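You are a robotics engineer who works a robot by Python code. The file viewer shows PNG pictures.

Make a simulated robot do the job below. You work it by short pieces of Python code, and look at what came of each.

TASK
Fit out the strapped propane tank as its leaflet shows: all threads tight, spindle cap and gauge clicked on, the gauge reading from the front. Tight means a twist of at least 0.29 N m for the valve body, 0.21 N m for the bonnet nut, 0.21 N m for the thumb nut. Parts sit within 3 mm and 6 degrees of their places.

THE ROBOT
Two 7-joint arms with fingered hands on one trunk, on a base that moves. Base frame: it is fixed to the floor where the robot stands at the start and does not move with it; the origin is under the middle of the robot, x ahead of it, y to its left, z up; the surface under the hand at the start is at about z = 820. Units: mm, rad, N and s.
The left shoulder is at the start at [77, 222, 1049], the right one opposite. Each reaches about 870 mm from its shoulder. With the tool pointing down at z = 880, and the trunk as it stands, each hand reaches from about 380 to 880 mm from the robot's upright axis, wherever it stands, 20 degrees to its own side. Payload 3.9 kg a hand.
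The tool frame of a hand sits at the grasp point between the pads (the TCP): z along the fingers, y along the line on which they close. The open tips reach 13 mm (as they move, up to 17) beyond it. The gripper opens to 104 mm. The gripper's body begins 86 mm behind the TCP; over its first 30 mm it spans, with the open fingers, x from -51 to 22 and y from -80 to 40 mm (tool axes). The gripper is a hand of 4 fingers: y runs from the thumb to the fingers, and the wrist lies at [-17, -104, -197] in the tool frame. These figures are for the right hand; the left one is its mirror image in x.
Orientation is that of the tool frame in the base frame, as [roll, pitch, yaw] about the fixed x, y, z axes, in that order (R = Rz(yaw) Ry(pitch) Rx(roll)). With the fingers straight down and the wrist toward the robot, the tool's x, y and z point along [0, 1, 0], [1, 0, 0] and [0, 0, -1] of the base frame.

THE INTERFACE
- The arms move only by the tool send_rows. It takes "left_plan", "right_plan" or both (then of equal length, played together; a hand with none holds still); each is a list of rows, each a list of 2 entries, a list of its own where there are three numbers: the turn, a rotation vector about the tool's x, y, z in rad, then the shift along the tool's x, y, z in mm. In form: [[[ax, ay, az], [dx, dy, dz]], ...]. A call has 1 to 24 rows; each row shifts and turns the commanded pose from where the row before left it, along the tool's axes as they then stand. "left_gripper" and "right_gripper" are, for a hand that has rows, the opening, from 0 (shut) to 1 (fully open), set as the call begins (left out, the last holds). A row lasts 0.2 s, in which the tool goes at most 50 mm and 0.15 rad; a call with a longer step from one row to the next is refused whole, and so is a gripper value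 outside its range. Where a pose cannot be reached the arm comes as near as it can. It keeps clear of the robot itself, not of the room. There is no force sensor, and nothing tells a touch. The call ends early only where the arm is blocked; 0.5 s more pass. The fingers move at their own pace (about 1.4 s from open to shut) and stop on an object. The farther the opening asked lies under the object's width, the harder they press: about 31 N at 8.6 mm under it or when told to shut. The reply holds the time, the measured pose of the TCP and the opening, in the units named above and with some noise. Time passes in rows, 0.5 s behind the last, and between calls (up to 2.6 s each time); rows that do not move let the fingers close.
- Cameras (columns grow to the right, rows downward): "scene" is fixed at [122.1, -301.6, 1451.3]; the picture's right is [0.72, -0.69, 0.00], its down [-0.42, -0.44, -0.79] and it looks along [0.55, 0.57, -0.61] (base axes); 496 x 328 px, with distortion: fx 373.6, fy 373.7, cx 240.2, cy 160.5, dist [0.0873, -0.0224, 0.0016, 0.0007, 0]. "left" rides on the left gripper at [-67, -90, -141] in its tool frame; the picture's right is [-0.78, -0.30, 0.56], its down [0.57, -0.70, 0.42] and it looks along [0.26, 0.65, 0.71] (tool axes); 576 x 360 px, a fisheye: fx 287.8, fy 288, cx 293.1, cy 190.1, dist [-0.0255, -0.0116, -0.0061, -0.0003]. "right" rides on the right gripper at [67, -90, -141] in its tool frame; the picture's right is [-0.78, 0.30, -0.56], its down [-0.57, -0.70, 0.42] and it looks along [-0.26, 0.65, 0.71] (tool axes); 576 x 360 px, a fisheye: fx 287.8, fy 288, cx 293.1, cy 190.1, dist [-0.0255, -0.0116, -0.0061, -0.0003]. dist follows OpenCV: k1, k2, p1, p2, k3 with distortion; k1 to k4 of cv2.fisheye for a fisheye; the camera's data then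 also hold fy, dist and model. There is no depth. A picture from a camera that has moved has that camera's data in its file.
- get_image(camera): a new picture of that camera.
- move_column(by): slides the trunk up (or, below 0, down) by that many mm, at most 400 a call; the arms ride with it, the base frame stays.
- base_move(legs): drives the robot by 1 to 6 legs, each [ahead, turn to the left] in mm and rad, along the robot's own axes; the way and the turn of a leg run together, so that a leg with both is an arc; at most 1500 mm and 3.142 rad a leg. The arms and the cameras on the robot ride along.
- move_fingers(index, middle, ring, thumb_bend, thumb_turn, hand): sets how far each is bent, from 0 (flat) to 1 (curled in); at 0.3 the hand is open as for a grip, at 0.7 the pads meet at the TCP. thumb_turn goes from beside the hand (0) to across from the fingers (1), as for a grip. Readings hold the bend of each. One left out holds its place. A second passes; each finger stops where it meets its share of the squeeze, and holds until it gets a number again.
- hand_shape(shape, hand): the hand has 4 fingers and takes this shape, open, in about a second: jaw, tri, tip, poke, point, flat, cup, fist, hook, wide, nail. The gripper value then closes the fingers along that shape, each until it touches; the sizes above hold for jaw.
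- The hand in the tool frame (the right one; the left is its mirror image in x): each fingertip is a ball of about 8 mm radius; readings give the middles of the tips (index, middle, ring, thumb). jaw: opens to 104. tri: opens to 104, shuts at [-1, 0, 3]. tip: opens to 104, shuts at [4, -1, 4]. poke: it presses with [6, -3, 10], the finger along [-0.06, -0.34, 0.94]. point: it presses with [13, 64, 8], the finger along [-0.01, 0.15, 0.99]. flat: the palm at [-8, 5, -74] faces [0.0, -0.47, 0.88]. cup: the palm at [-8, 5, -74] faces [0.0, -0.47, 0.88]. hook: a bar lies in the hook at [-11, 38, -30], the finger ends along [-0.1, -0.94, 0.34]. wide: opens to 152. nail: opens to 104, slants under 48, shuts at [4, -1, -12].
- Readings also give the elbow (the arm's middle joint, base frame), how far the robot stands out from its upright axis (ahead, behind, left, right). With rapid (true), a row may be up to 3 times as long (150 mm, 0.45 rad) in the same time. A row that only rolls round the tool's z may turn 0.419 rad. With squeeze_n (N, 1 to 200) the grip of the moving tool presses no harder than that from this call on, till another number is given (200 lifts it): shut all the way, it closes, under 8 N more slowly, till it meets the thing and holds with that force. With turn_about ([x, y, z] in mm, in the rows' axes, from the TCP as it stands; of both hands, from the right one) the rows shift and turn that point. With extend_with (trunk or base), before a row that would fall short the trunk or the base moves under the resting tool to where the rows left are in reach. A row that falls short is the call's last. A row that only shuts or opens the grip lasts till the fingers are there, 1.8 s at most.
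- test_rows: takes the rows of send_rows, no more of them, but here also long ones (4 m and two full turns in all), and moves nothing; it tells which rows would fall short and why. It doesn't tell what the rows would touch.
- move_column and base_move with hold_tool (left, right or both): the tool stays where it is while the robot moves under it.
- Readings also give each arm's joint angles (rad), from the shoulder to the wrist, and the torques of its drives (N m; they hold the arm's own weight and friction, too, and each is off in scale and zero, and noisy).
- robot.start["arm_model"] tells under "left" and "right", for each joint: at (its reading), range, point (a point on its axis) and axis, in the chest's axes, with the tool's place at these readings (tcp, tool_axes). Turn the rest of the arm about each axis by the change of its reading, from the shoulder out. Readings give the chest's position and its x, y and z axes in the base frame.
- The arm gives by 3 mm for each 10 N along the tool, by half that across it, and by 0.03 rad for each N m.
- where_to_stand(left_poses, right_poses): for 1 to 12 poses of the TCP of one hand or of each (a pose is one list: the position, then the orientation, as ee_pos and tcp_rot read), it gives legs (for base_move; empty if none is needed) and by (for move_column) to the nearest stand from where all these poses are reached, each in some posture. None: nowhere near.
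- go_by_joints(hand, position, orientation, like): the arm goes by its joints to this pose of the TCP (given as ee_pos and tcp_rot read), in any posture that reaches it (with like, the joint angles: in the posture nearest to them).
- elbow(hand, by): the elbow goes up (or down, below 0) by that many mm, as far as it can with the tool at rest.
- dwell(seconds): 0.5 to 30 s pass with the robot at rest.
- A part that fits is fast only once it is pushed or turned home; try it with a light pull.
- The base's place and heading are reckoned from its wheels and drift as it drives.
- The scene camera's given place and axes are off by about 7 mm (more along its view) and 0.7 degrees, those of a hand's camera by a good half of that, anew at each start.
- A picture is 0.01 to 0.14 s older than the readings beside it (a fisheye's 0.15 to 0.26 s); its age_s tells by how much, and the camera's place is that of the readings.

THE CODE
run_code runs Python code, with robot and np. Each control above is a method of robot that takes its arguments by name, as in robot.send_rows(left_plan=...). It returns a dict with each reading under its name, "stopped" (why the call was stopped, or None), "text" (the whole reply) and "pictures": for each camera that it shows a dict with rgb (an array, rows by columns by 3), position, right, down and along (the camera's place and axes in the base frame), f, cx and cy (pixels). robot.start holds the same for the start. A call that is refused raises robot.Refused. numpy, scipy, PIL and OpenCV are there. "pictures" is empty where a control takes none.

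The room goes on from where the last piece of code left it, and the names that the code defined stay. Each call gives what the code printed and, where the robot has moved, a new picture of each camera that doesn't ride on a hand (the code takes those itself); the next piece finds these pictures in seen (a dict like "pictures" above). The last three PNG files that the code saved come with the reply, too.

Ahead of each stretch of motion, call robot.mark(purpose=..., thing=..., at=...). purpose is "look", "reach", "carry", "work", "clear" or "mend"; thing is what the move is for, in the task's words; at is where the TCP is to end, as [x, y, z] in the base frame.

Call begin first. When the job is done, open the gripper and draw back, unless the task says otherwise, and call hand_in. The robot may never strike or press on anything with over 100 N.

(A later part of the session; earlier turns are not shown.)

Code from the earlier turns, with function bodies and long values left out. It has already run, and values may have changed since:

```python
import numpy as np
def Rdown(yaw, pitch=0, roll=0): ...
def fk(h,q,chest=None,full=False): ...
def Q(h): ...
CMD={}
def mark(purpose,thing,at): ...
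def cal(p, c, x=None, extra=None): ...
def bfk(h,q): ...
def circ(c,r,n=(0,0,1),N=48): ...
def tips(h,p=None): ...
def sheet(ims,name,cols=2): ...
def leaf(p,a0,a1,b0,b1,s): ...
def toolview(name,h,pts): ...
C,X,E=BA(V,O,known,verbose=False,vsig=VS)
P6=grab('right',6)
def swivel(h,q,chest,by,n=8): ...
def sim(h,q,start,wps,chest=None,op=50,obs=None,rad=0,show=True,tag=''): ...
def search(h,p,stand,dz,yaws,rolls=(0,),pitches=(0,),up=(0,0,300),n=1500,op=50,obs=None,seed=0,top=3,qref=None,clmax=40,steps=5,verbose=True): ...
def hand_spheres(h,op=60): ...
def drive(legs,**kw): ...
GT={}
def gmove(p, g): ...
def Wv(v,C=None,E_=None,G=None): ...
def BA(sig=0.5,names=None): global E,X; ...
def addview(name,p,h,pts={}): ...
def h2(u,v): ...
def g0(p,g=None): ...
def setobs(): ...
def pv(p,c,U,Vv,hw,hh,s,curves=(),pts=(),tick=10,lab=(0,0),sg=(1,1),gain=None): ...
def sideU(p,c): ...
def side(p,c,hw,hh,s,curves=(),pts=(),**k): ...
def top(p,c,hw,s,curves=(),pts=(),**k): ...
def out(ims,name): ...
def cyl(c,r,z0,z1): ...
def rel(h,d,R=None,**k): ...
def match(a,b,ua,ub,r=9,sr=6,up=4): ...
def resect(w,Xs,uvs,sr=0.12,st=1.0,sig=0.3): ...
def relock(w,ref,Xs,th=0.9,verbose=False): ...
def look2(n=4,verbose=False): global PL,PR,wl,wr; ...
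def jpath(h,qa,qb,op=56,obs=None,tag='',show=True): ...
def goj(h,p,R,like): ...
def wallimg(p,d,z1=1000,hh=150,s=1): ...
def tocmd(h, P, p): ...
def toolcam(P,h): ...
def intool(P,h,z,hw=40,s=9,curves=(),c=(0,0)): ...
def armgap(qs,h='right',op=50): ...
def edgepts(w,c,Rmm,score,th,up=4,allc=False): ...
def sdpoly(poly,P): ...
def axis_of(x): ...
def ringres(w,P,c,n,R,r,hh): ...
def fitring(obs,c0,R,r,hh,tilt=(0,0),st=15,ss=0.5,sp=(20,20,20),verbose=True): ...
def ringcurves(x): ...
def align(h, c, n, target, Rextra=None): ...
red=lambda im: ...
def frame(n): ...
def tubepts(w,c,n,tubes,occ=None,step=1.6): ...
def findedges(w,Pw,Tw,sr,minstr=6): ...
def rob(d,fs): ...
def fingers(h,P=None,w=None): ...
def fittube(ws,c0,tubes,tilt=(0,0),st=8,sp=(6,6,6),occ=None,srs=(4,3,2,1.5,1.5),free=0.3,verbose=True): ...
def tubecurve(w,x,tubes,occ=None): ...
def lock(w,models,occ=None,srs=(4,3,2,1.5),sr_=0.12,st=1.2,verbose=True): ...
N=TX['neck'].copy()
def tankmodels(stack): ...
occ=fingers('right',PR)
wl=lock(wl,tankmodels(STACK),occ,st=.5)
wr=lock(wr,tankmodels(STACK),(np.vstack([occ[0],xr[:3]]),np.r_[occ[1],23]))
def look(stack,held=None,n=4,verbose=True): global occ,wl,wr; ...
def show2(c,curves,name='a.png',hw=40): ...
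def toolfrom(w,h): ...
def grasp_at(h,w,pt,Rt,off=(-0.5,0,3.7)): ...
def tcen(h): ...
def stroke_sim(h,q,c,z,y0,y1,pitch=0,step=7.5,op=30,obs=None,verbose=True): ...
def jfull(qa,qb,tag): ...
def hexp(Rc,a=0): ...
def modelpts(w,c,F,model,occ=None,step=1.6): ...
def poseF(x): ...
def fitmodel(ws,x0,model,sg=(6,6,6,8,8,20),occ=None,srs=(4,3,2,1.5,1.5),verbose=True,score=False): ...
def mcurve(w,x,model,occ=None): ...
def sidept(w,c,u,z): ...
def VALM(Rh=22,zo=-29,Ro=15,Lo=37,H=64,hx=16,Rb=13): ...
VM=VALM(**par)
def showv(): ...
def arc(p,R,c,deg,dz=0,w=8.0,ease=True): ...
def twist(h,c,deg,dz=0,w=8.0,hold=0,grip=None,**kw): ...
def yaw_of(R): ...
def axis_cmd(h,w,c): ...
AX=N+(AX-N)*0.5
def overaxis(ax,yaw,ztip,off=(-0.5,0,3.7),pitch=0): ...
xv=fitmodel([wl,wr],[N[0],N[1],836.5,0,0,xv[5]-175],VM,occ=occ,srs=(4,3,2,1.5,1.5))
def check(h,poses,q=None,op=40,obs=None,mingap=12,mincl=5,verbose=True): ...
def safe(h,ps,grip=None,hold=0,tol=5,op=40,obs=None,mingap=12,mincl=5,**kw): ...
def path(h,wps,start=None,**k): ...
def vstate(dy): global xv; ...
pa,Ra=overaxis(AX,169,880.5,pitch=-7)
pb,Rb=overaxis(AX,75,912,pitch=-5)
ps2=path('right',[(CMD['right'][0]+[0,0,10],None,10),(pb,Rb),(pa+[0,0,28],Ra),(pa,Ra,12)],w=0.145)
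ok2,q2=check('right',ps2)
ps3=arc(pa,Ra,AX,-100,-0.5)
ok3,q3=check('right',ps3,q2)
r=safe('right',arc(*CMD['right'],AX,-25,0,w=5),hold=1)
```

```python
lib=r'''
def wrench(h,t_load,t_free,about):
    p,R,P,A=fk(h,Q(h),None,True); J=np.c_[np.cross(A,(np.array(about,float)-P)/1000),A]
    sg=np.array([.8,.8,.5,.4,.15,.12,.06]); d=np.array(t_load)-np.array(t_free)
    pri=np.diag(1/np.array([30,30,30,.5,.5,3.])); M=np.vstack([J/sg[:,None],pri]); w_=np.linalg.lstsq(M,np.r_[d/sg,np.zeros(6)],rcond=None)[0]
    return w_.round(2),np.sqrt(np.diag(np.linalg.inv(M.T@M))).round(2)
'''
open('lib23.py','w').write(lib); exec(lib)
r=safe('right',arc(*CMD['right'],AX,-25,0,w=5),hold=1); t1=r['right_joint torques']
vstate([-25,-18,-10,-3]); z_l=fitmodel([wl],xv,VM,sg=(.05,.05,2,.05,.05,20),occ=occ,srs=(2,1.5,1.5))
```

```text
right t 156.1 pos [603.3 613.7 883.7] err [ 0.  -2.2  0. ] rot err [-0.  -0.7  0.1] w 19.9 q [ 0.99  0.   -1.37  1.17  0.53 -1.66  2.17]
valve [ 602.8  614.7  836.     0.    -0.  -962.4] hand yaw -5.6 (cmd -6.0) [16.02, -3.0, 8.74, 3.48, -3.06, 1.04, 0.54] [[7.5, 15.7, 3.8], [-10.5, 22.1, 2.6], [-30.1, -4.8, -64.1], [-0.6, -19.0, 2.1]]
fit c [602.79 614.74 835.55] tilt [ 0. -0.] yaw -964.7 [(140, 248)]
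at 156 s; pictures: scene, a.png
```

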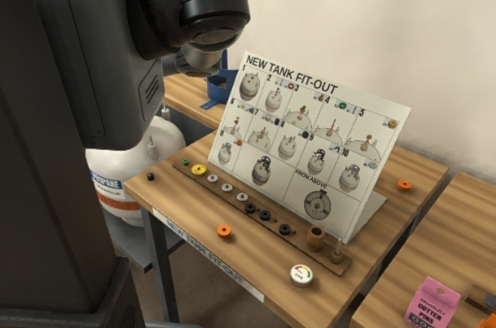

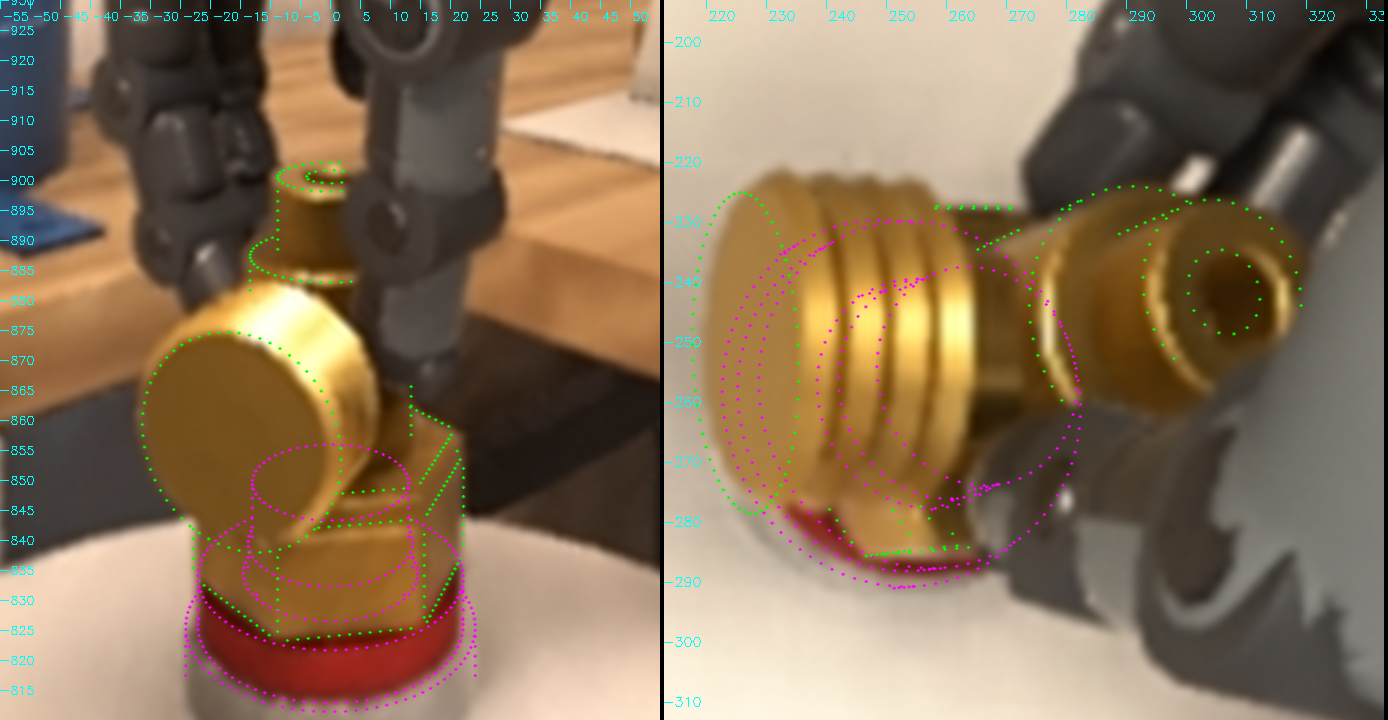

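```python
r=rel('right',[0,0,0],grip=0.44); print(r['right_joint torques'],wrench('right',t1,r['right_joint torques'],[N[0],N[1],880]))
pa,Ra=overaxis(AX,172,898.3,pitch=-5); pb,Rb=overaxis(AX,75,914,pitch=-5)
ps2=path('right',[(CMD['right'][0]+[0,0,28],None,14),(pb,Rb),(pa+[0,0,12],Ra),(pa,Ra,8)],w=0.145); ok2,q2=check('right',ps2)
ps3=arc(pa,Ra,AX,-180,-0.5); ok3,q3=check('right',ps3,q2); assert ok2 and ok3
r=safe('right',ps2)
r=rel('right',[0,0,0],grip=0.0,squeeze_n=18); print(r['right_fingertips'],tcen('right'))
r=safe('right',ps3,hold=1); t1=r['right_joint torques']
vstate(list(range(-182,1,14))); z_l=fitmodel([wl],xv,VM,sg=(.05,.05,2,.05,.05,20),occ=occ,srs=(2,1.5,1.5))
```

```text
right t 157.6 pos [602.9 617.5 883.7] err [-0.4  1.6  0. ] rot err [ 0.  -0.4  0.3] w 46.1 q [ 1.   -0.   -1.37  1.16  0.53 -1.66  2.16]
[11.97, -2.06, 6.4, 3.31, -1.46, -0.41, 0.06] (array([ 2.56,  9.78,  2.04, -0.11,  0.05, -0.18]), array([0.92, 2.12, 1.33, 0.43, 0.27, 0.18]))
OK  e 0.001 lim 0.29(j6) cl 66@0 gap 34 dq 0.29 q4min 0.86 q6min 0.63 [ 1.28  0.12 -1.36  0.86  1.92 -1.24 -1.51] 
OK  e 0.000 lim 0.31(j6) cl 78@23 gap 37 dq 0.31 q4min 0.92 q6min 0.52 [ 1.09  0.03 -1.44  1.21  0.65 -1.7   2.26] 
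right t 163.6 pos [602.  616.1 901.7] err [-0.4  1.1 -0.3] rot err [-0.3 -0.2  0.3] w 46.0 q [ 1.27  0.1  -1.33  0.84  1.89 -1.26 -1.51]
right t 165.7 pos [601.8 616.3 903.3] err [-0.6  1.3  1.3] rot err [-0.3 -0.2  0.3] w 22.1 q [ 1.27  0.1  -1.33  0.84  1.89 -1.26 -1.51]
[[8.2, 13.3, 3.3], [-10.3, 24.6, 3.5], [-30.1, -7.4, -56.0], [-0.3, -14.2, 2.1]] (array([-10.2,   3.9]), 20.7, array([3.3, 3.5, 2.1]))
right t 171.6 pos [603.1 620.5 902.4] err [-0.1  4.6  0.9] rot err [ 0.3 -0.4 -0.2] w 12.2 q [ 1.03 -0.01 -1.36  1.18  0.55 -1.73  2.21]
valve [  602.8   614.8   835.1    -0.      0.  -1134.6] hand yaw -8.2 (cmd -8.0) [10.77, -2.13, 5.59, 3.13, -0.43, -1.42, -0.19] [[7.6, 10.3, 3.5], [-11.2, 14.2, 1.1], [-29.7, -4.1, -64.2], [7.9, -3.7, -0.2]]
fit c [602.8  614.75 835.04] tilt [-0.  0.] yaw -1134.4 [(180, 298)]
at 172 s; pictures: scene, a.png
```

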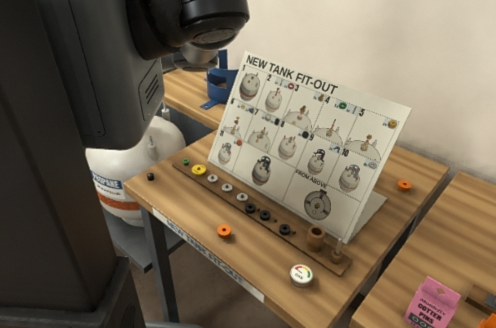

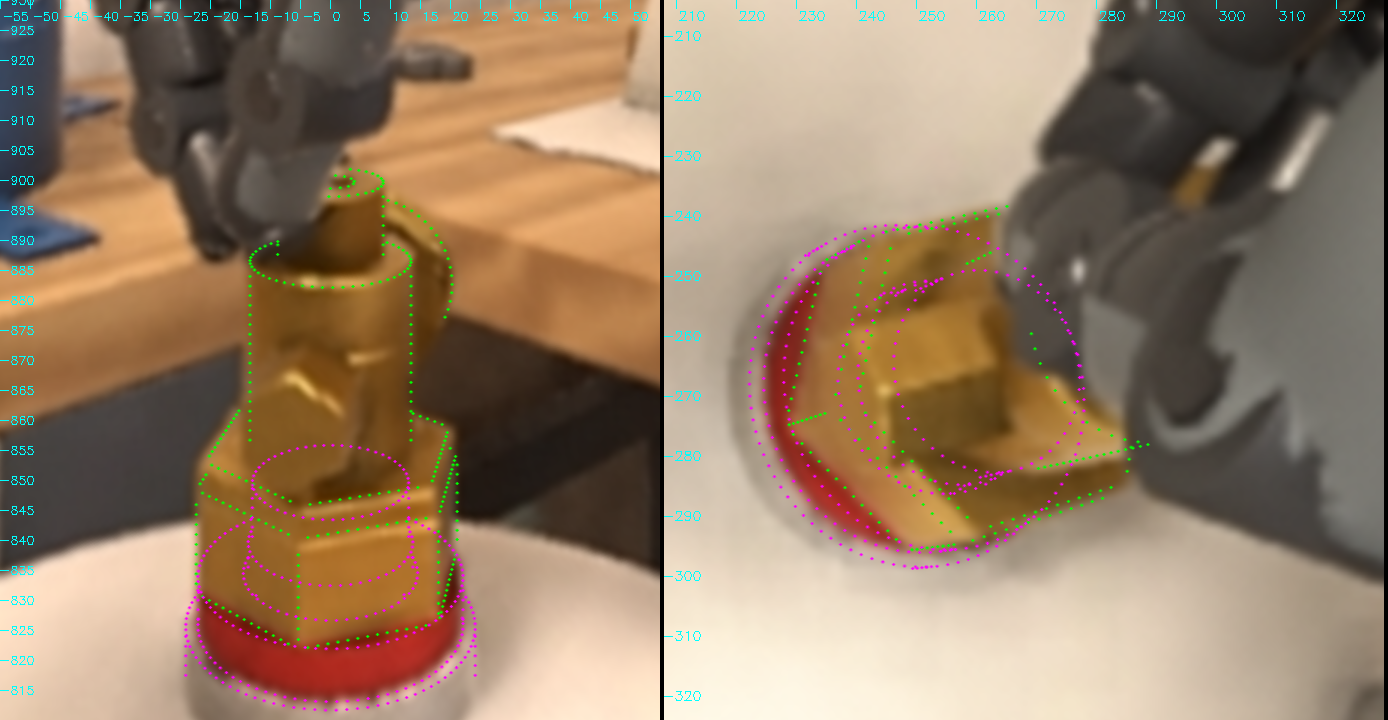

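```python
pa,Ra=overaxis(AX,175,880,pitch=-9); pb,Rb=overaxis(AX,75,912,pitch=-6)
ps2=path('right',[(CMD['right'][0]+[0,0,10],None,10),(pb,Rb),(pa+[0,0,28],Ra),(pa,Ra,12)],w=0.145); ok2,q2=check('right',ps2)
ps3=arc(pa,Ra,AX,-60,-0.2,w=6); ok3,q3=check('right',ps3,q2); assert ok2 and ok3
r=rel('right',[0,0,0],grip=0.5); print(r['right_fingertips'])
r=safe('right',ps2)
r=rel('right',[0,0,0],grip=0.0,squeeze_n=31); print(r['right_fingertips'],tcen('right'),r['right_joint torques'])
r=safe('right',ps3,hold=1)
vstate(list(range(-66,1,11)))
```

```text
OK  e 0.001 lim 0.26(j6) cl 58@26 gap 36 dq 0.26 q4min 0.82 q6min 0.67 [ 1.28  0.06 -1.4   0.82  1.87 -1.23 -1.53] 
OK  e 0.000 lim 0.49(j2) cl 58@10 gap 34 dq 0.20 q4min 0.86 q6min 0.60 [ 1.35  0.38 -1.71  1.41  1.43 -0.6   0.01] 
right t 172.7 pos [602.8 619.2 902.1] err [-0.4  3.3  0.6] rot err [ 0.2 -0.3 -0.2] w 51.6 q [ 1.03 -0.01 -1.36  1.18  0.55 -1.73  2.21]
[[10.4, 34.4, 3.6], [-11.4, 33.8, 4.3], [-29.7, -7.5, -54.0], [0.1, -34.7, 3.8]]
right t 178.9 pos [599.9 617.2 885. ] err [-2.3  2.2  1.3] rot err [-0.  -0.3 -0.1] w 51.7 q [ 1.28  0.05 -1.38  0.81  1.84 -1.25 -1.53]
right t 180.6 pos [600.4 617.5 884.6] err [-1.8  2.5  0.9] rot err [ 0.  -0.3 -0.2] w 29.0 q [ 1.28  0.05 -1.38  0.81  1.84 -1.24 -1.53]
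[[8.6, 18.0, 3.7], [-10.6, 29.1, 3.0], [-30.1, -6.0, -55.9], [-1.0, -19.3, 1.9]] (array([-12.6,   3.6]), 25.6, array([3.7, 3. , 1.9])) [15.08, 1.42, 6.58, 0.98, -0.15, -0.27, 0.11]
right t 183.4 pos [603.4 617.  885.2] err [1.3 1.2 1.7] rot err [ 0.3 -0.3 -0.2] w 22.9 q [ 1.3   0.38 -1.66  1.4   1.38 -0.64  0.  ]
valve [  602.8   614.7   834.9     0.     -0.  -1195.7] hand yaw 114.4 (cmd 115.0) [13.83, -0.8, 9.65, 2.91, -0.26, 1.28, 0.34] [[8.0, 16.5, 4.3], [-11.0, 26.8, 2.5], [-30.6, -5.0, -65.6], [-1.1, -20.5, 3.1]]
at 183 s; pictures: scene, a.png
```

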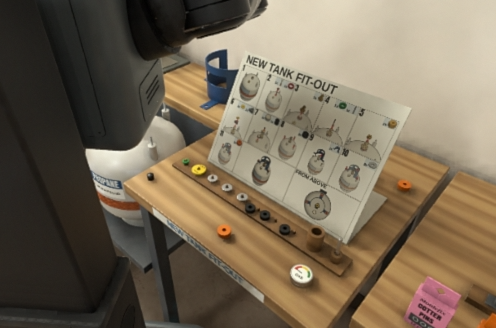

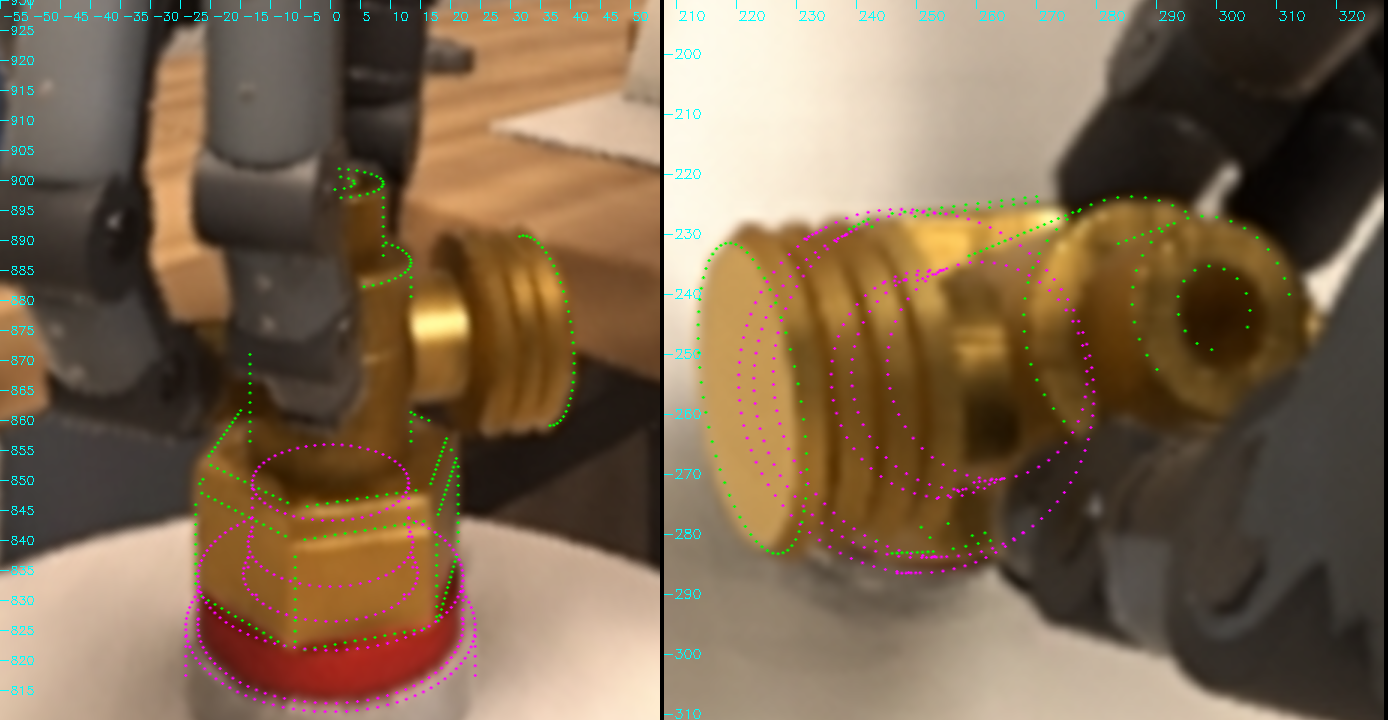

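```python
r=safe('right',arc(*CMD['right'],AX,-55,0,w=6),hold=1)
vstate(list(range(-60,1,10)))
```

```text
right t 186.0 pos [603.7 614.4 884.7] err [ 1.  -1.8  1.2] rot err [ 0.4 -0.7  0. ] w 22.9 q [ 1.16  0.35 -1.62  1.5   0.67 -1.01  1.34]
valve [  602.8   614.7   834.6     0.     -0.  -1250.4] hand yaw 59.9 (cmd 60.0) [13.94, -3.85, 10.75, 3.7, -1.38, 2.03, 0.57] [[8.2, 16.0, 3.3], [-10.8, 24.7, 3.8], [-30.6, -5.0, -65.6], [-1.1, -20.5, 3.1]]
at 186 s; pictures: scene, a.png
```

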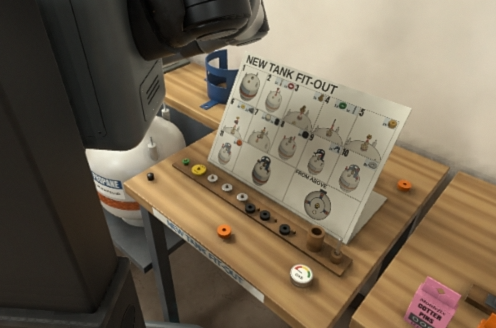

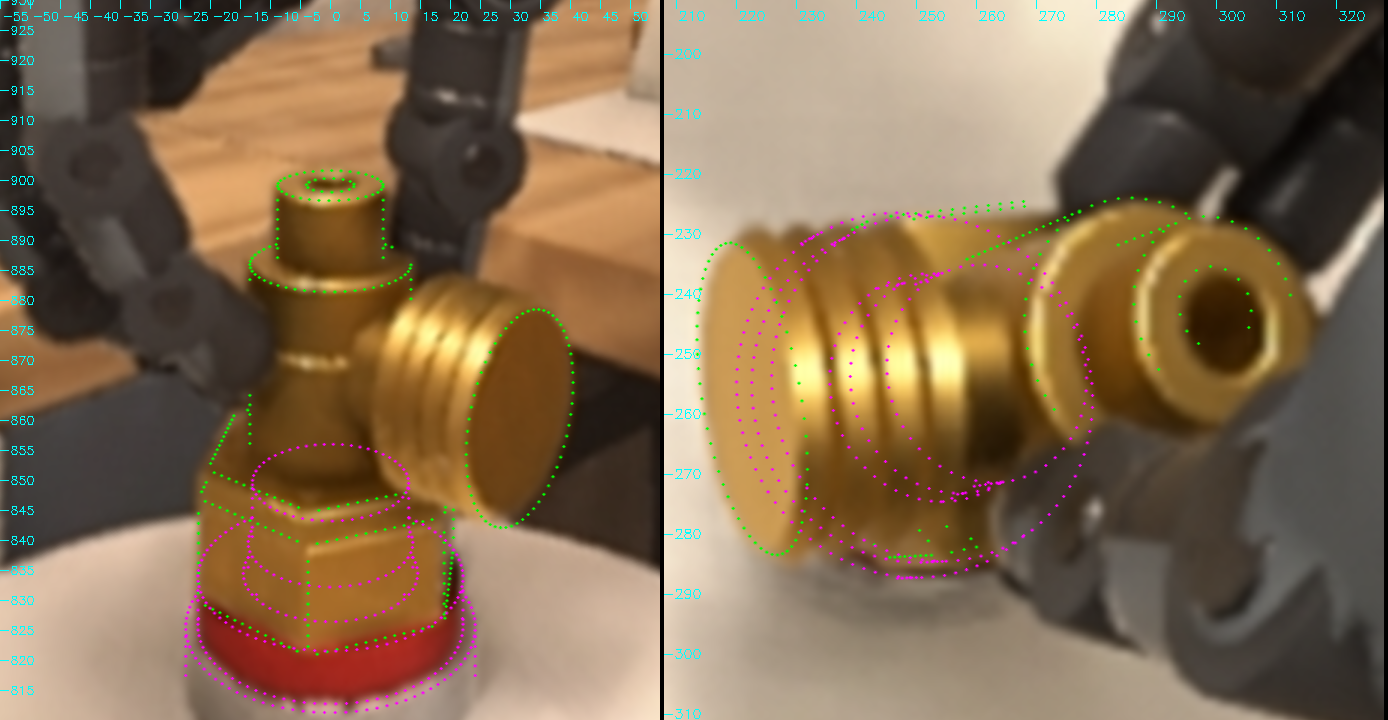

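```python
r=safe('right',arc(*CMD['right'],AX,-25,0,w=5),hold=1)
vstate([-25,-18,-10,-3])
```

```text
right t 187.6 pos [604.4 614.6 883.9] err [ 1.4 -1.6  0.4] rot err [ 0.1 -0.8  0.1] w 23.0 q [ 1.13  0.26 -1.57  1.45  0.63 -1.27  1.71]
valve [  602.8   614.8   834.5    -0.      0.  -1276.6] hand yaw 35.1 (cmd 35.0) [14.38, -3.66, 10.3, 3.25, -1.59, 1.88, 0.57] [[8.2, 16.0, 3.3], [-11.3, 26.7, 3.8], [-30.6, -5.0, -65.6], [-1.6, -20.1, 4.1]]
at 188 s; pictures: scene, a.png
```

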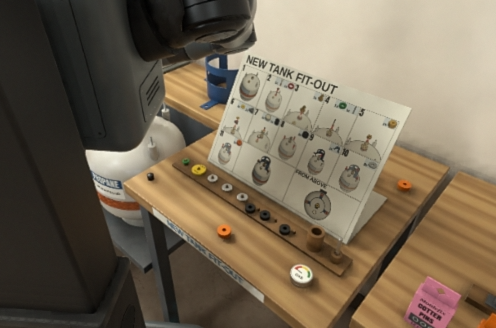

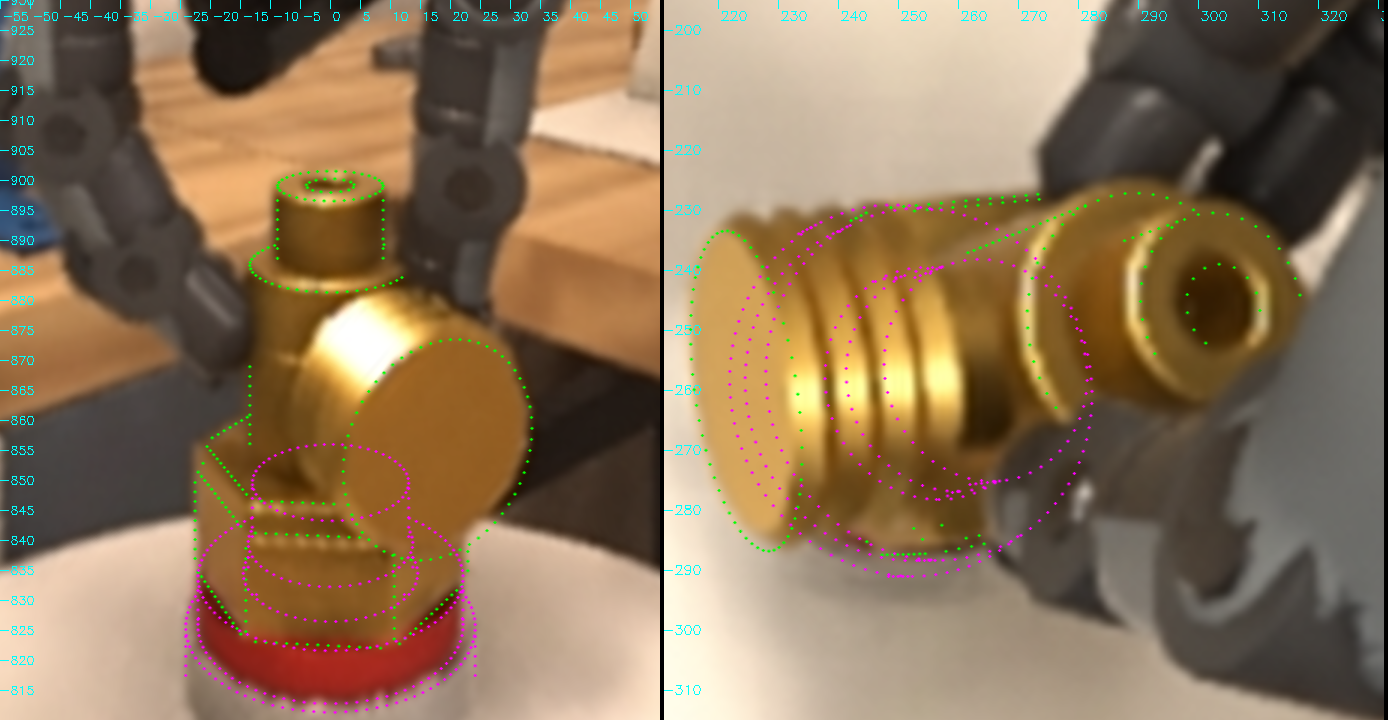

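```python
r=safe('right',arc(*CMD['right'],AX,-42,0,w=5),hold=1); t1=r['right_joint torques']
vstate([-42,-33,-25,-18,-10,-3]); z_l=fitmodel([wl],xv,VM,sg=(.05,.05,2,.05,.05,20),occ=occ,srs=(2,1.5,1.5))
out([side(wl,N+[0,0,-5],30,25,14,tick=5)],'b.png')
```

```text
right t 190.1 pos [602.5 614.5 885.4] err [-0.9 -1.4  1.9] rot err [ 0.2 -1.1  1.1] w 23.1 q [ 1.08  0.05 -1.46  1.21  0.68 -1.62  2.23]
valve [  602.8   614.8   834.6     0.      0.  -1310.8] hand yaw -5.7 (cmd -7.0) [13.37, -3.8, 8.91, 3.58, -1.34, 1.38, 0.89] [[8.4, 15.1, 2.7], [-10.9, 27.9, 3.3], [-30.6, -5.0, -65.6], [-4.3, -19.2, 2.0]]
fit c [602.82 614.76 834.48] tilt [0. 0.] yaw -1310.7 [(139, 243)]
at 190 s; pictures: scene, a.png, b.png
```

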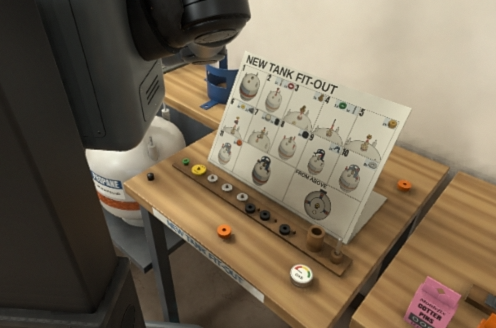

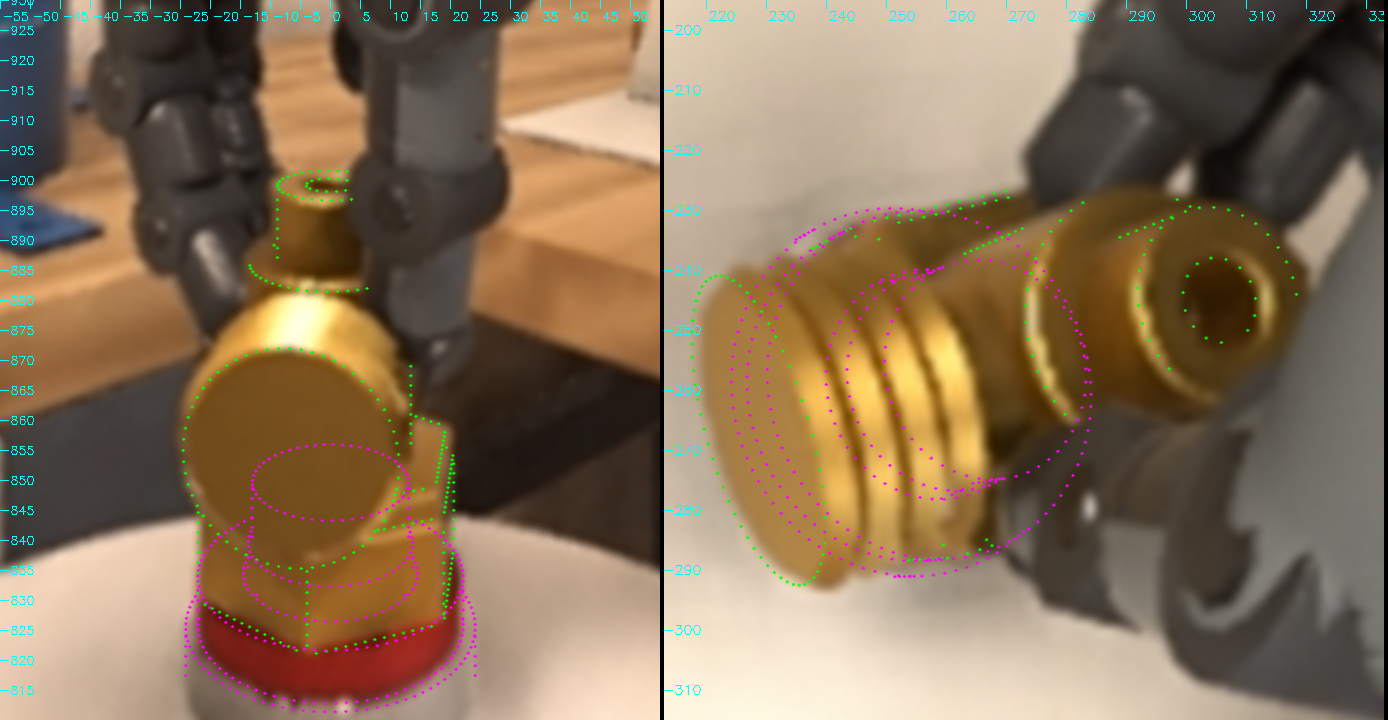

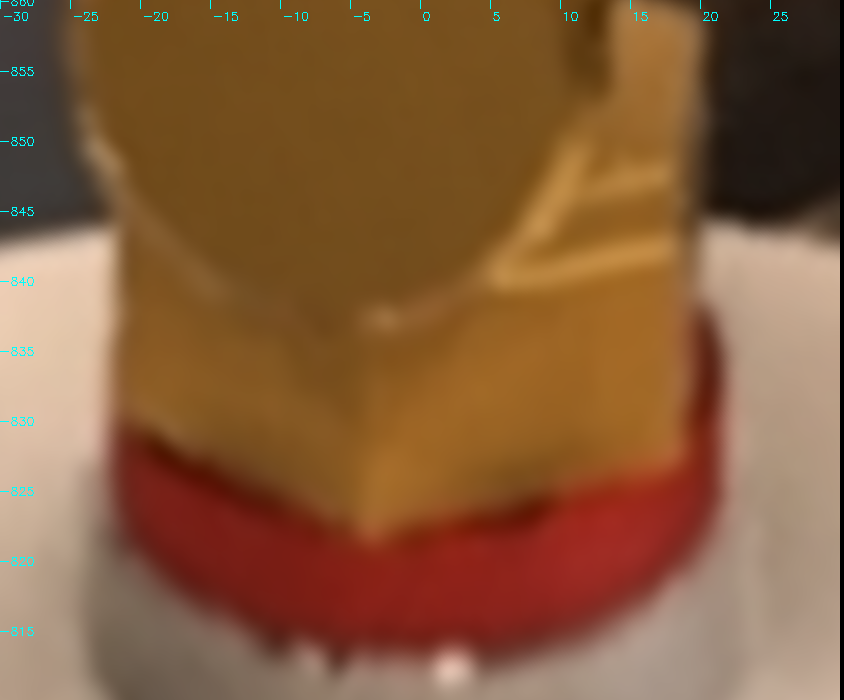

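```python
r=safe('right',arc(*CMD['right'],AX,-4,0,w=2),hold=1); t2=r['right_joint torques']
vstate([-4,0]); 
mark('clear','valve body',CMD['right'][0]+[0,0,60])
r=rel('right',[0,0,0],grip=0.46); t0=r['right_joint torques']; print(t0)
print(wrench('right',t1,t0,[N[0],N[1],880]),wrench('right',t2,t0,[N[0],N[1],880]))
vstate([0])
```

```text
right t 190.9 pos [602.3 614.8 885.5] err [-1.2 -1.   2. ] rot err [ 0.2 -1.2  1.3] w 23.3 q [ 1.08  0.02 -1.44  1.18  0.68 -1.64  2.27]
valve [  602.8   614.8   835.1     0.      0.  -1314.7] hand yaw -9.3 (cmd -11.0) [14.05, -3.42, 9.24, 2.87, -1.71, 1.4, 1.06] [[8.2, 15.5, 2.6], [-10.8, 28.5, 4.2], [-30.6, -5.0, -65.6], [-3.1, -19.1, 2.1]]
right t 192.4 pos [602.1 619.3 885.3] err [-1.4  3.5  1.8] rot err [ 0.2 -0.4  0. ] w 52.8 q [ 1.08  0.01 -1.43  1.15  0.7  -1.65  2.28]
[13.0, -1.09, 6.76, 2.31, -1.44, -0.5, 0.05]
(array([-2.74,  7.84, -1.33,  0.09,  0.35, -0.73]), array([0.89, 2.1 , 1.38, 0.43, 0.27, 0.17])) (array([-1.39,  9.61, -1.38, -0.02,  0.3 , -0.89]), array([0.89, 2.1 , 1.38, 0.43, 0.27, 0.17]))
valve [  602.8   614.8   834.8     0.      0.  -1313.6] hand yaw -10.9 (cmd -11.0) [13.0, -1.09, 6.76, 2.31, -1.44, -0.5, 0.05] [[10.7, 30.6, 4.9], [-10.7, 36.0, 4.7], [-30.5, -7.1, -53.8], [0.0, -34.9, 2.9]]
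at 192 s; pictures: scene, a.png
```

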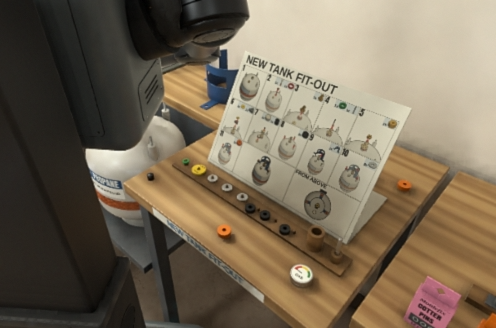

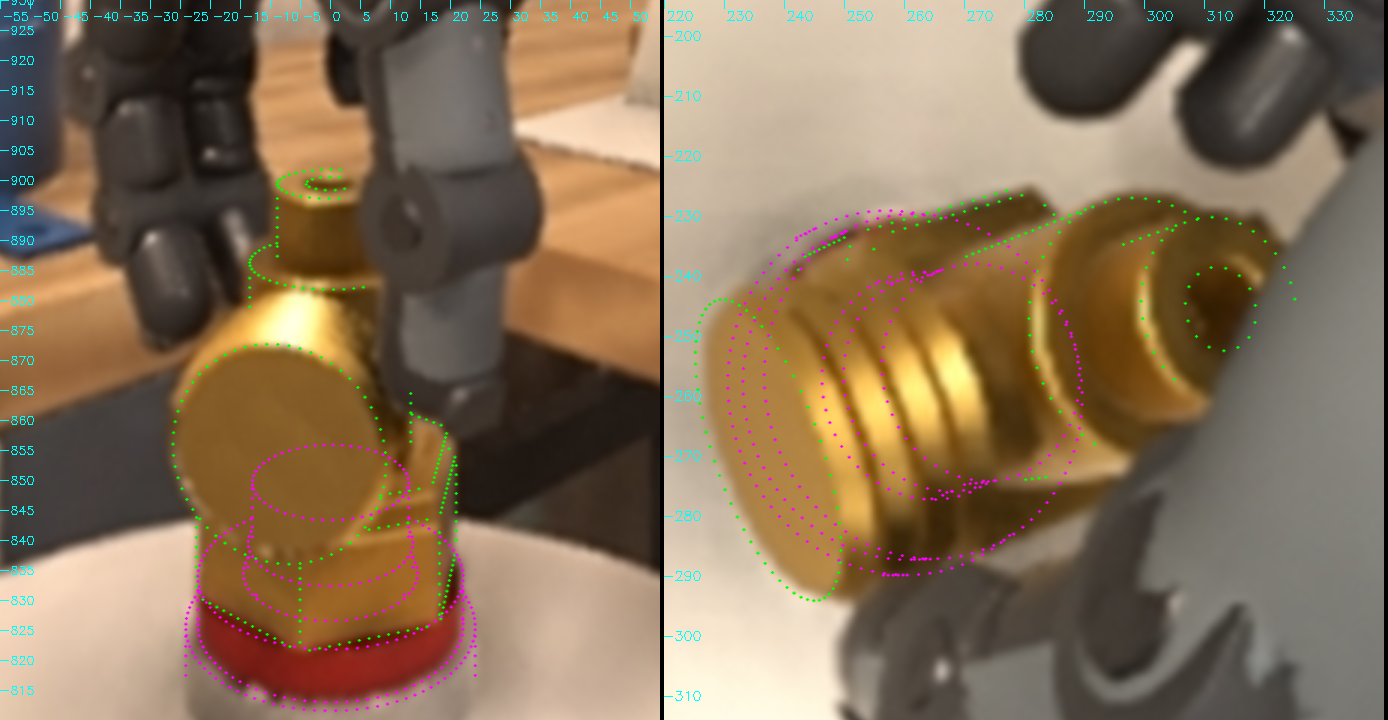

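```python
F_={n:X[n].copy() for n in ['green','yellow','w1','w2','w3','s1','s2','s3','n1','gauge','cap']}; print({n:F_[n].round(1).tolist() for n in F_})
ims=[side(w_,F_['green']+[0,-25,-5],55,25,6,tick=5) for w_ in (Wv('L8'),cal(P6,'right') and gmove(cal(P6,'right'),GT[0]),Wv('R4'),Wv('S'))]
sheet(ims,'a.png')
for yw in (60,80,100,120):
    R_=Rdown(yw); g=F_['green']
    ps=path('right',[(CMD['right'][0]+[0,0,50],None,20),([600,520,950],Rdown(yw*0.7)),([g[0],g[1],900],R_),([g[0],g[1],838],R_)],rad=1)
    print(yw); check('right',ps)
```

```text
{'green': [585.7, 334.0, 839.2], 'yellow': [586.9, 284.1, 838.5], 'w1': [588.6, 234.6, 837.2], 'w2': [589.9, 184.3, 837.2], 'w3': [591.6, 134.0, 837.7], 's1': [580.6, 99.3, 835.6], 's2': [587.6, 60.4, 836.7], 's3': [585.5, 3.0, 837.1], 'n1': [492.9, 93.7, 834.4], 'gauge': [520.5, -89.8, 834.3], 'cap': [491.6, 360.9, 826.7]}
60
OK  e 0.000 lim 0.14(j4) cl 35@17 gap 29 dq 0.13 q4min 1.20 q6min 0.97 [ 0.79  1.09 -1.94  2.2  -0.3  -0.97  1.79] 
80
OK  e 0.000 lim 0.16(j4) cl 40@18 gap 30 dq 0.12 q4min 1.20 q6min 0.64 [ 0.76  1.18 -1.86  2.17 -0.29 -0.64  1.48] 
100
OK  e 0.000 lim 0.19(j4) cl 39@20 gap 30 dq 0.13 q4min 1.20 q6min 0.37 [ 0.8   1.21 -1.84  2.14 -0.08 -0.37  1.03] 
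120
OK  e 0.000 lim 0.22(j4) cl 30@22 gap 29 dq 0.16 q4min 1.20 q6min 0.18 [ 1.05  1.17 -2.03  2.13  0.36 -0.18  0.48]
at 192 s; pictures: a.png
```

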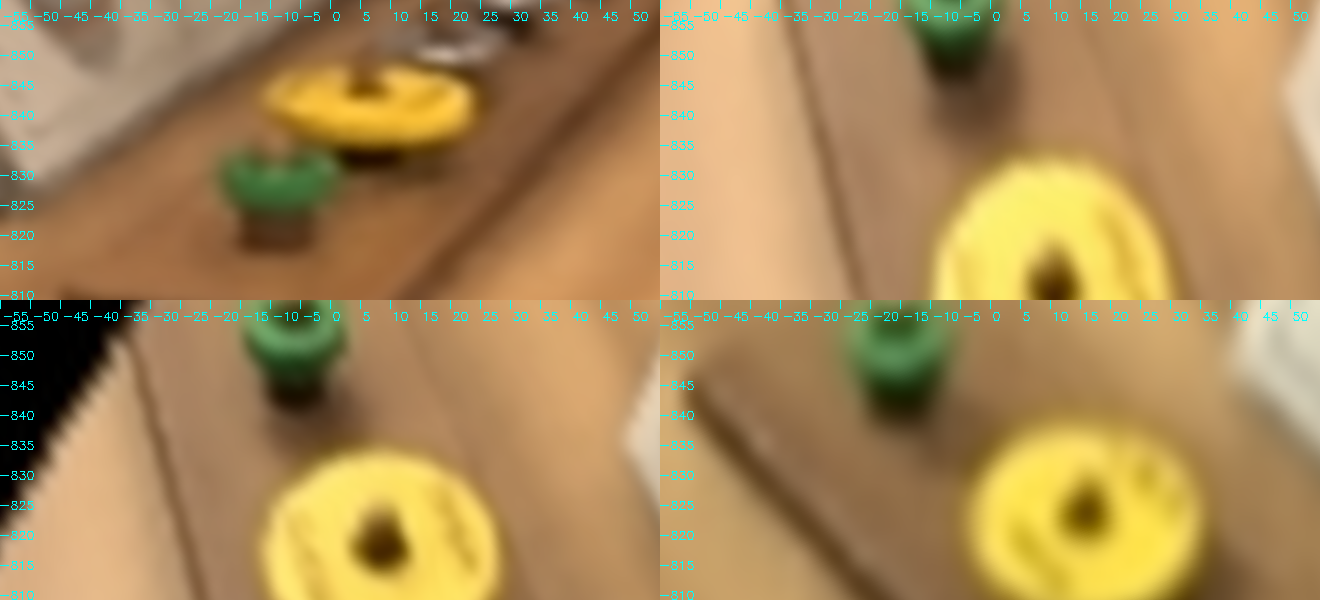

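```python
g=F_['green']; Rg=Rdown(50)
mark('reach','O-ring',[g[0],g[1],840])
ps=path('right',[(CMD['right'][0]+[0,0,50],None,20),([600,520,950],Rdown(35)),([g[0],g[1],900],Rg),([g[0],g[1],866],Rg,18)],rad=1)
r=safe('right',ps,hold=1)
r=rel('right',[0,0,-4],grip=0.27,hold=0)
VALS=[('c',8.8,4,886,899,'ts'),('c',13.4,0,856,886,'ts')]
STK=[(8.8,4,46.3,59.3,'ts'),(13.4,0,16,46.3,'t'),(22,14.5,-13,-5.5,'bs'),(24,0,-22,-13,'ts')]
look2(); occ=fingers('right',PR)
wl=lock(wl,tankmodels(STK),(np.array([[N[0],N[1],850],[N[0]-17,N[1]+22,870]]),np.array([22,22.])),st=.5)
print(toolfrom(wr,'right')[0]-CMD['right'][0],r['right_fingertips'])
out([side(wl,g+[0,0,5],30,30,11,tick=5),top(wr,g,35,9.4,tick=5)],'a.png')
```

```text
right t 196.2 pos [584.9 335.9 868. ] err [-0.8  1.9  2. ] rot err [ 0.3 -0.2 -0.1] w 47.5 q [ 0.86  1.07 -1.96  2.3  -0.22 -1.18  1.9 ]
right t 196.9 pos [584.1 336.8 862.6] err [-1.6  2.8  0.6] rot err [ 0.2 -0.1 -0.1] w 37.3 q [ 0.85  1.06 -1.96  2.28 -0.22 -1.17  1.91]
lock [-0.02  0.02  0.01  0.16 -0.05  0.11] inl 378/650
[-2.01982538  3.45778781  0.41903263] [[9.4, 24.7, 3.4], [-11.1, 24.5, 3.4], [-30.5, -7.1, -53.8], [-0.5, -26.8, 3.1]]
at 197 s; pictures: scene, a.png
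```

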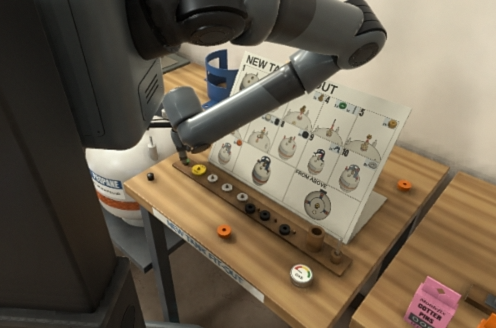

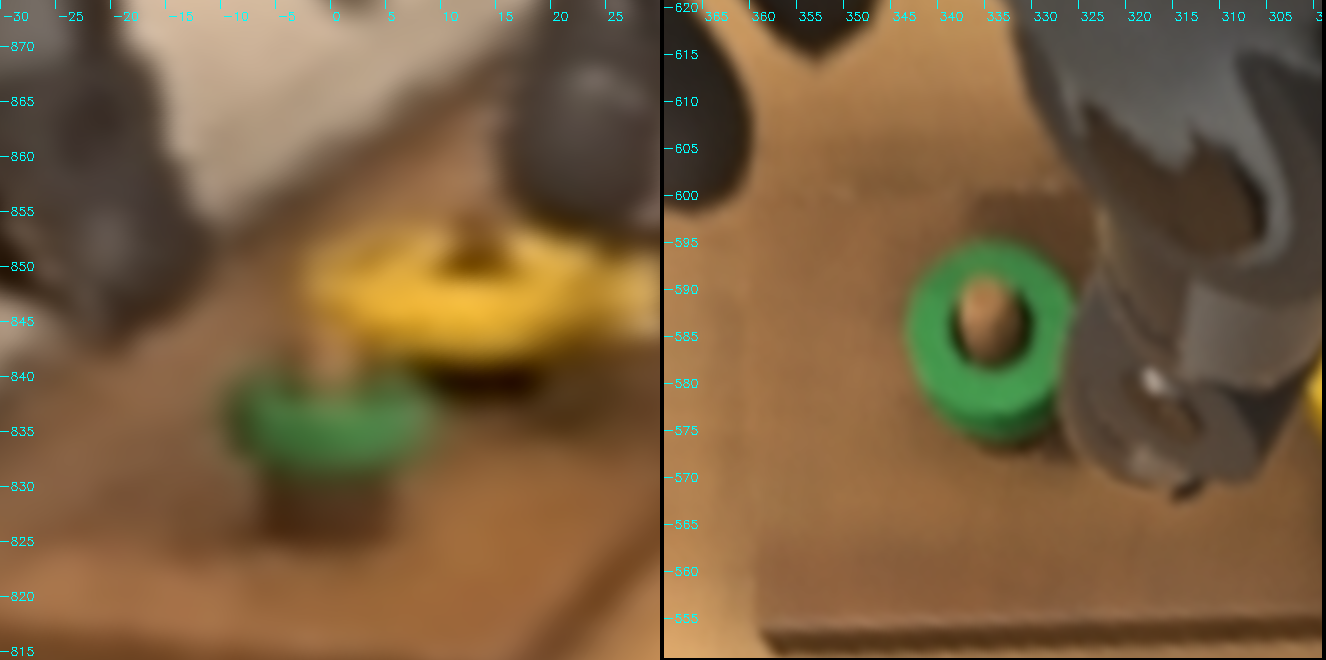

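```python
CMD['right']=(CMD['right'][0]+[-1.6,2.8,0.7],CMD['right'][1])
ORING=[(9.1,4.2,-2.5,2.5)]
xo=fittube([wl,wr],[585.8,334.2,836.2],ORING,st=0.01,occ=(np.vstack([occ[0],[[586,334,841]]]),np.r_[occ[1],3]))
out([side(wl,g+[0,0,5],30,30,11,[tubecurve(wl,xo,ORING)],tick=5),top(wr,g,35,9.4,[tubecurve(wr,xo,ORING)],tick=5)],'b.png')
pg=grasp_at('right',wr,xo[:3]+[0,0,0.1],Rg,off=(-0.6,0,3.6)); print(pg)
r=safe('right',path('right',[(pg+[0,0,10],Rg,8),(pg,Rg,6)]),grip=0.27)
r=rel('right',[0,0,0],grip=0.0,squeeze_n=6); print(r['right_fingertips'],tcen('right'))
look2(); out([side(wl,g+[0,0,5],30,30,11,[tubecurve(wl,xo,ORING)],tick=5),top(wr,g,35,9.4,[tubecurve(wr,xo,ORING)],tick=5)],'a.png')
```

```text
fit c [585.5  333.95 837.24] tilt [0. 0.] dR 0.03 inl ['44/67', '44/53']
[585.45983111 333.68051396 841.22304583]
right t 198.6 pos [585.8 333.5 842.5] err [ 0.3 -0.2  1.3] rot err [ 0.2 -0.1 -0.1] w 27.6 q [ 0.81  1.04 -1.96  2.22 -0.26 -1.14  1.93]
right t 199.9 pos [586.  333.5 842.3] err [ 0.5 -0.2  1.1] rot err [ 0.2 -0.1 -0.1] w 7.7 q [ 0.81  1.04 -1.96  2.22 -0.26 -1.14  1.93]
[[7.9, 10.2, 5.1], [-10.9, 10.9, 4.4], [-30.6, -6.9, -55.3], [0.1, -16.0, 2.9]] (array([-1.9, -1.1]), 15.0, array([5.1, 4.4, 2.9]))
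at 200 s; pictures: scene, b.png, a.png
```

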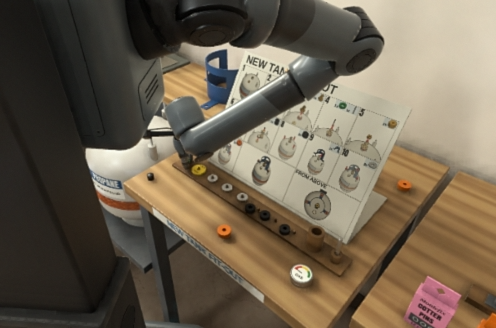

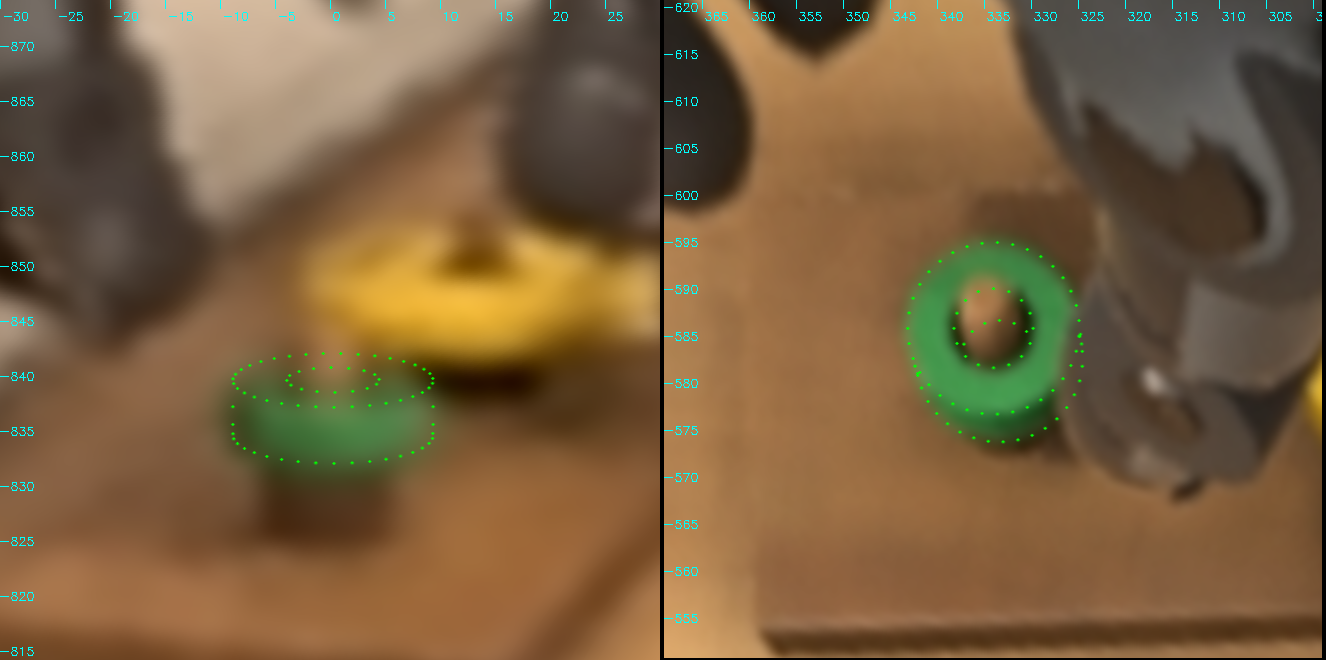

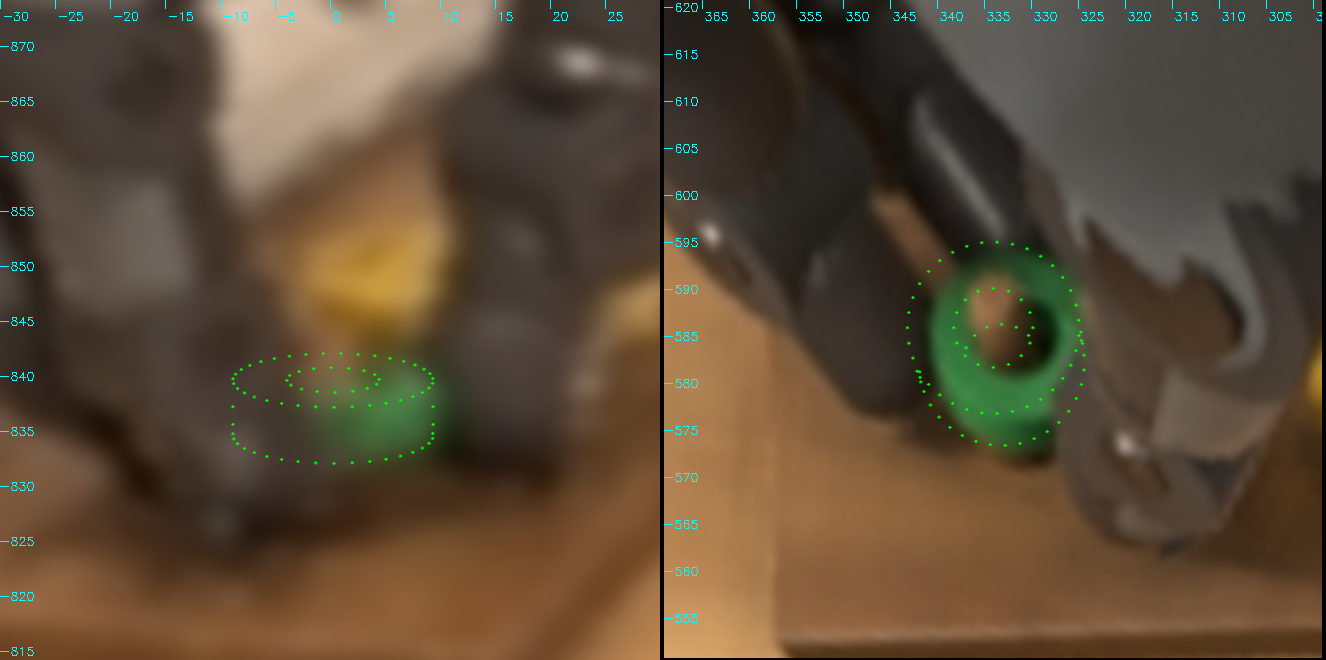

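```python
mark('carry','O-ring',[N[0],N[1],906])
r=safe('right',path('right',[(pg+[0,0,12],Rg,4),(pg+[0,0,35],Rg,14)])); print(r['right_fingertips'],tcen('right'))
look2(); out([side(wl,g+[0,0,30],30,30,11,tick=5),intool(PR,'right',1,25,13,[circ([-1.5,-1,1],9.1)])],'a.png')
```

```text
right t 201.4 pos [585.4 333.6 876.2] err [-0.1 -0.1 -0. ] rot err [ 0.2 -0.1 -0.1] w 6.5 q [ 0.86  1.1  -1.96  2.33 -0.21 -1.18  1.9 ]
[[7.7, 10.4, 5.1], [-10.9, 10.9, 4.4], [-29.8, -4.3, -64.4], [0.0, -14.9, 2.8]] (array([-1.9, -0.5]), 14.5, array([5.1, 4.4, 2.8]))
at 201 s; pictures: scene, a.png
```

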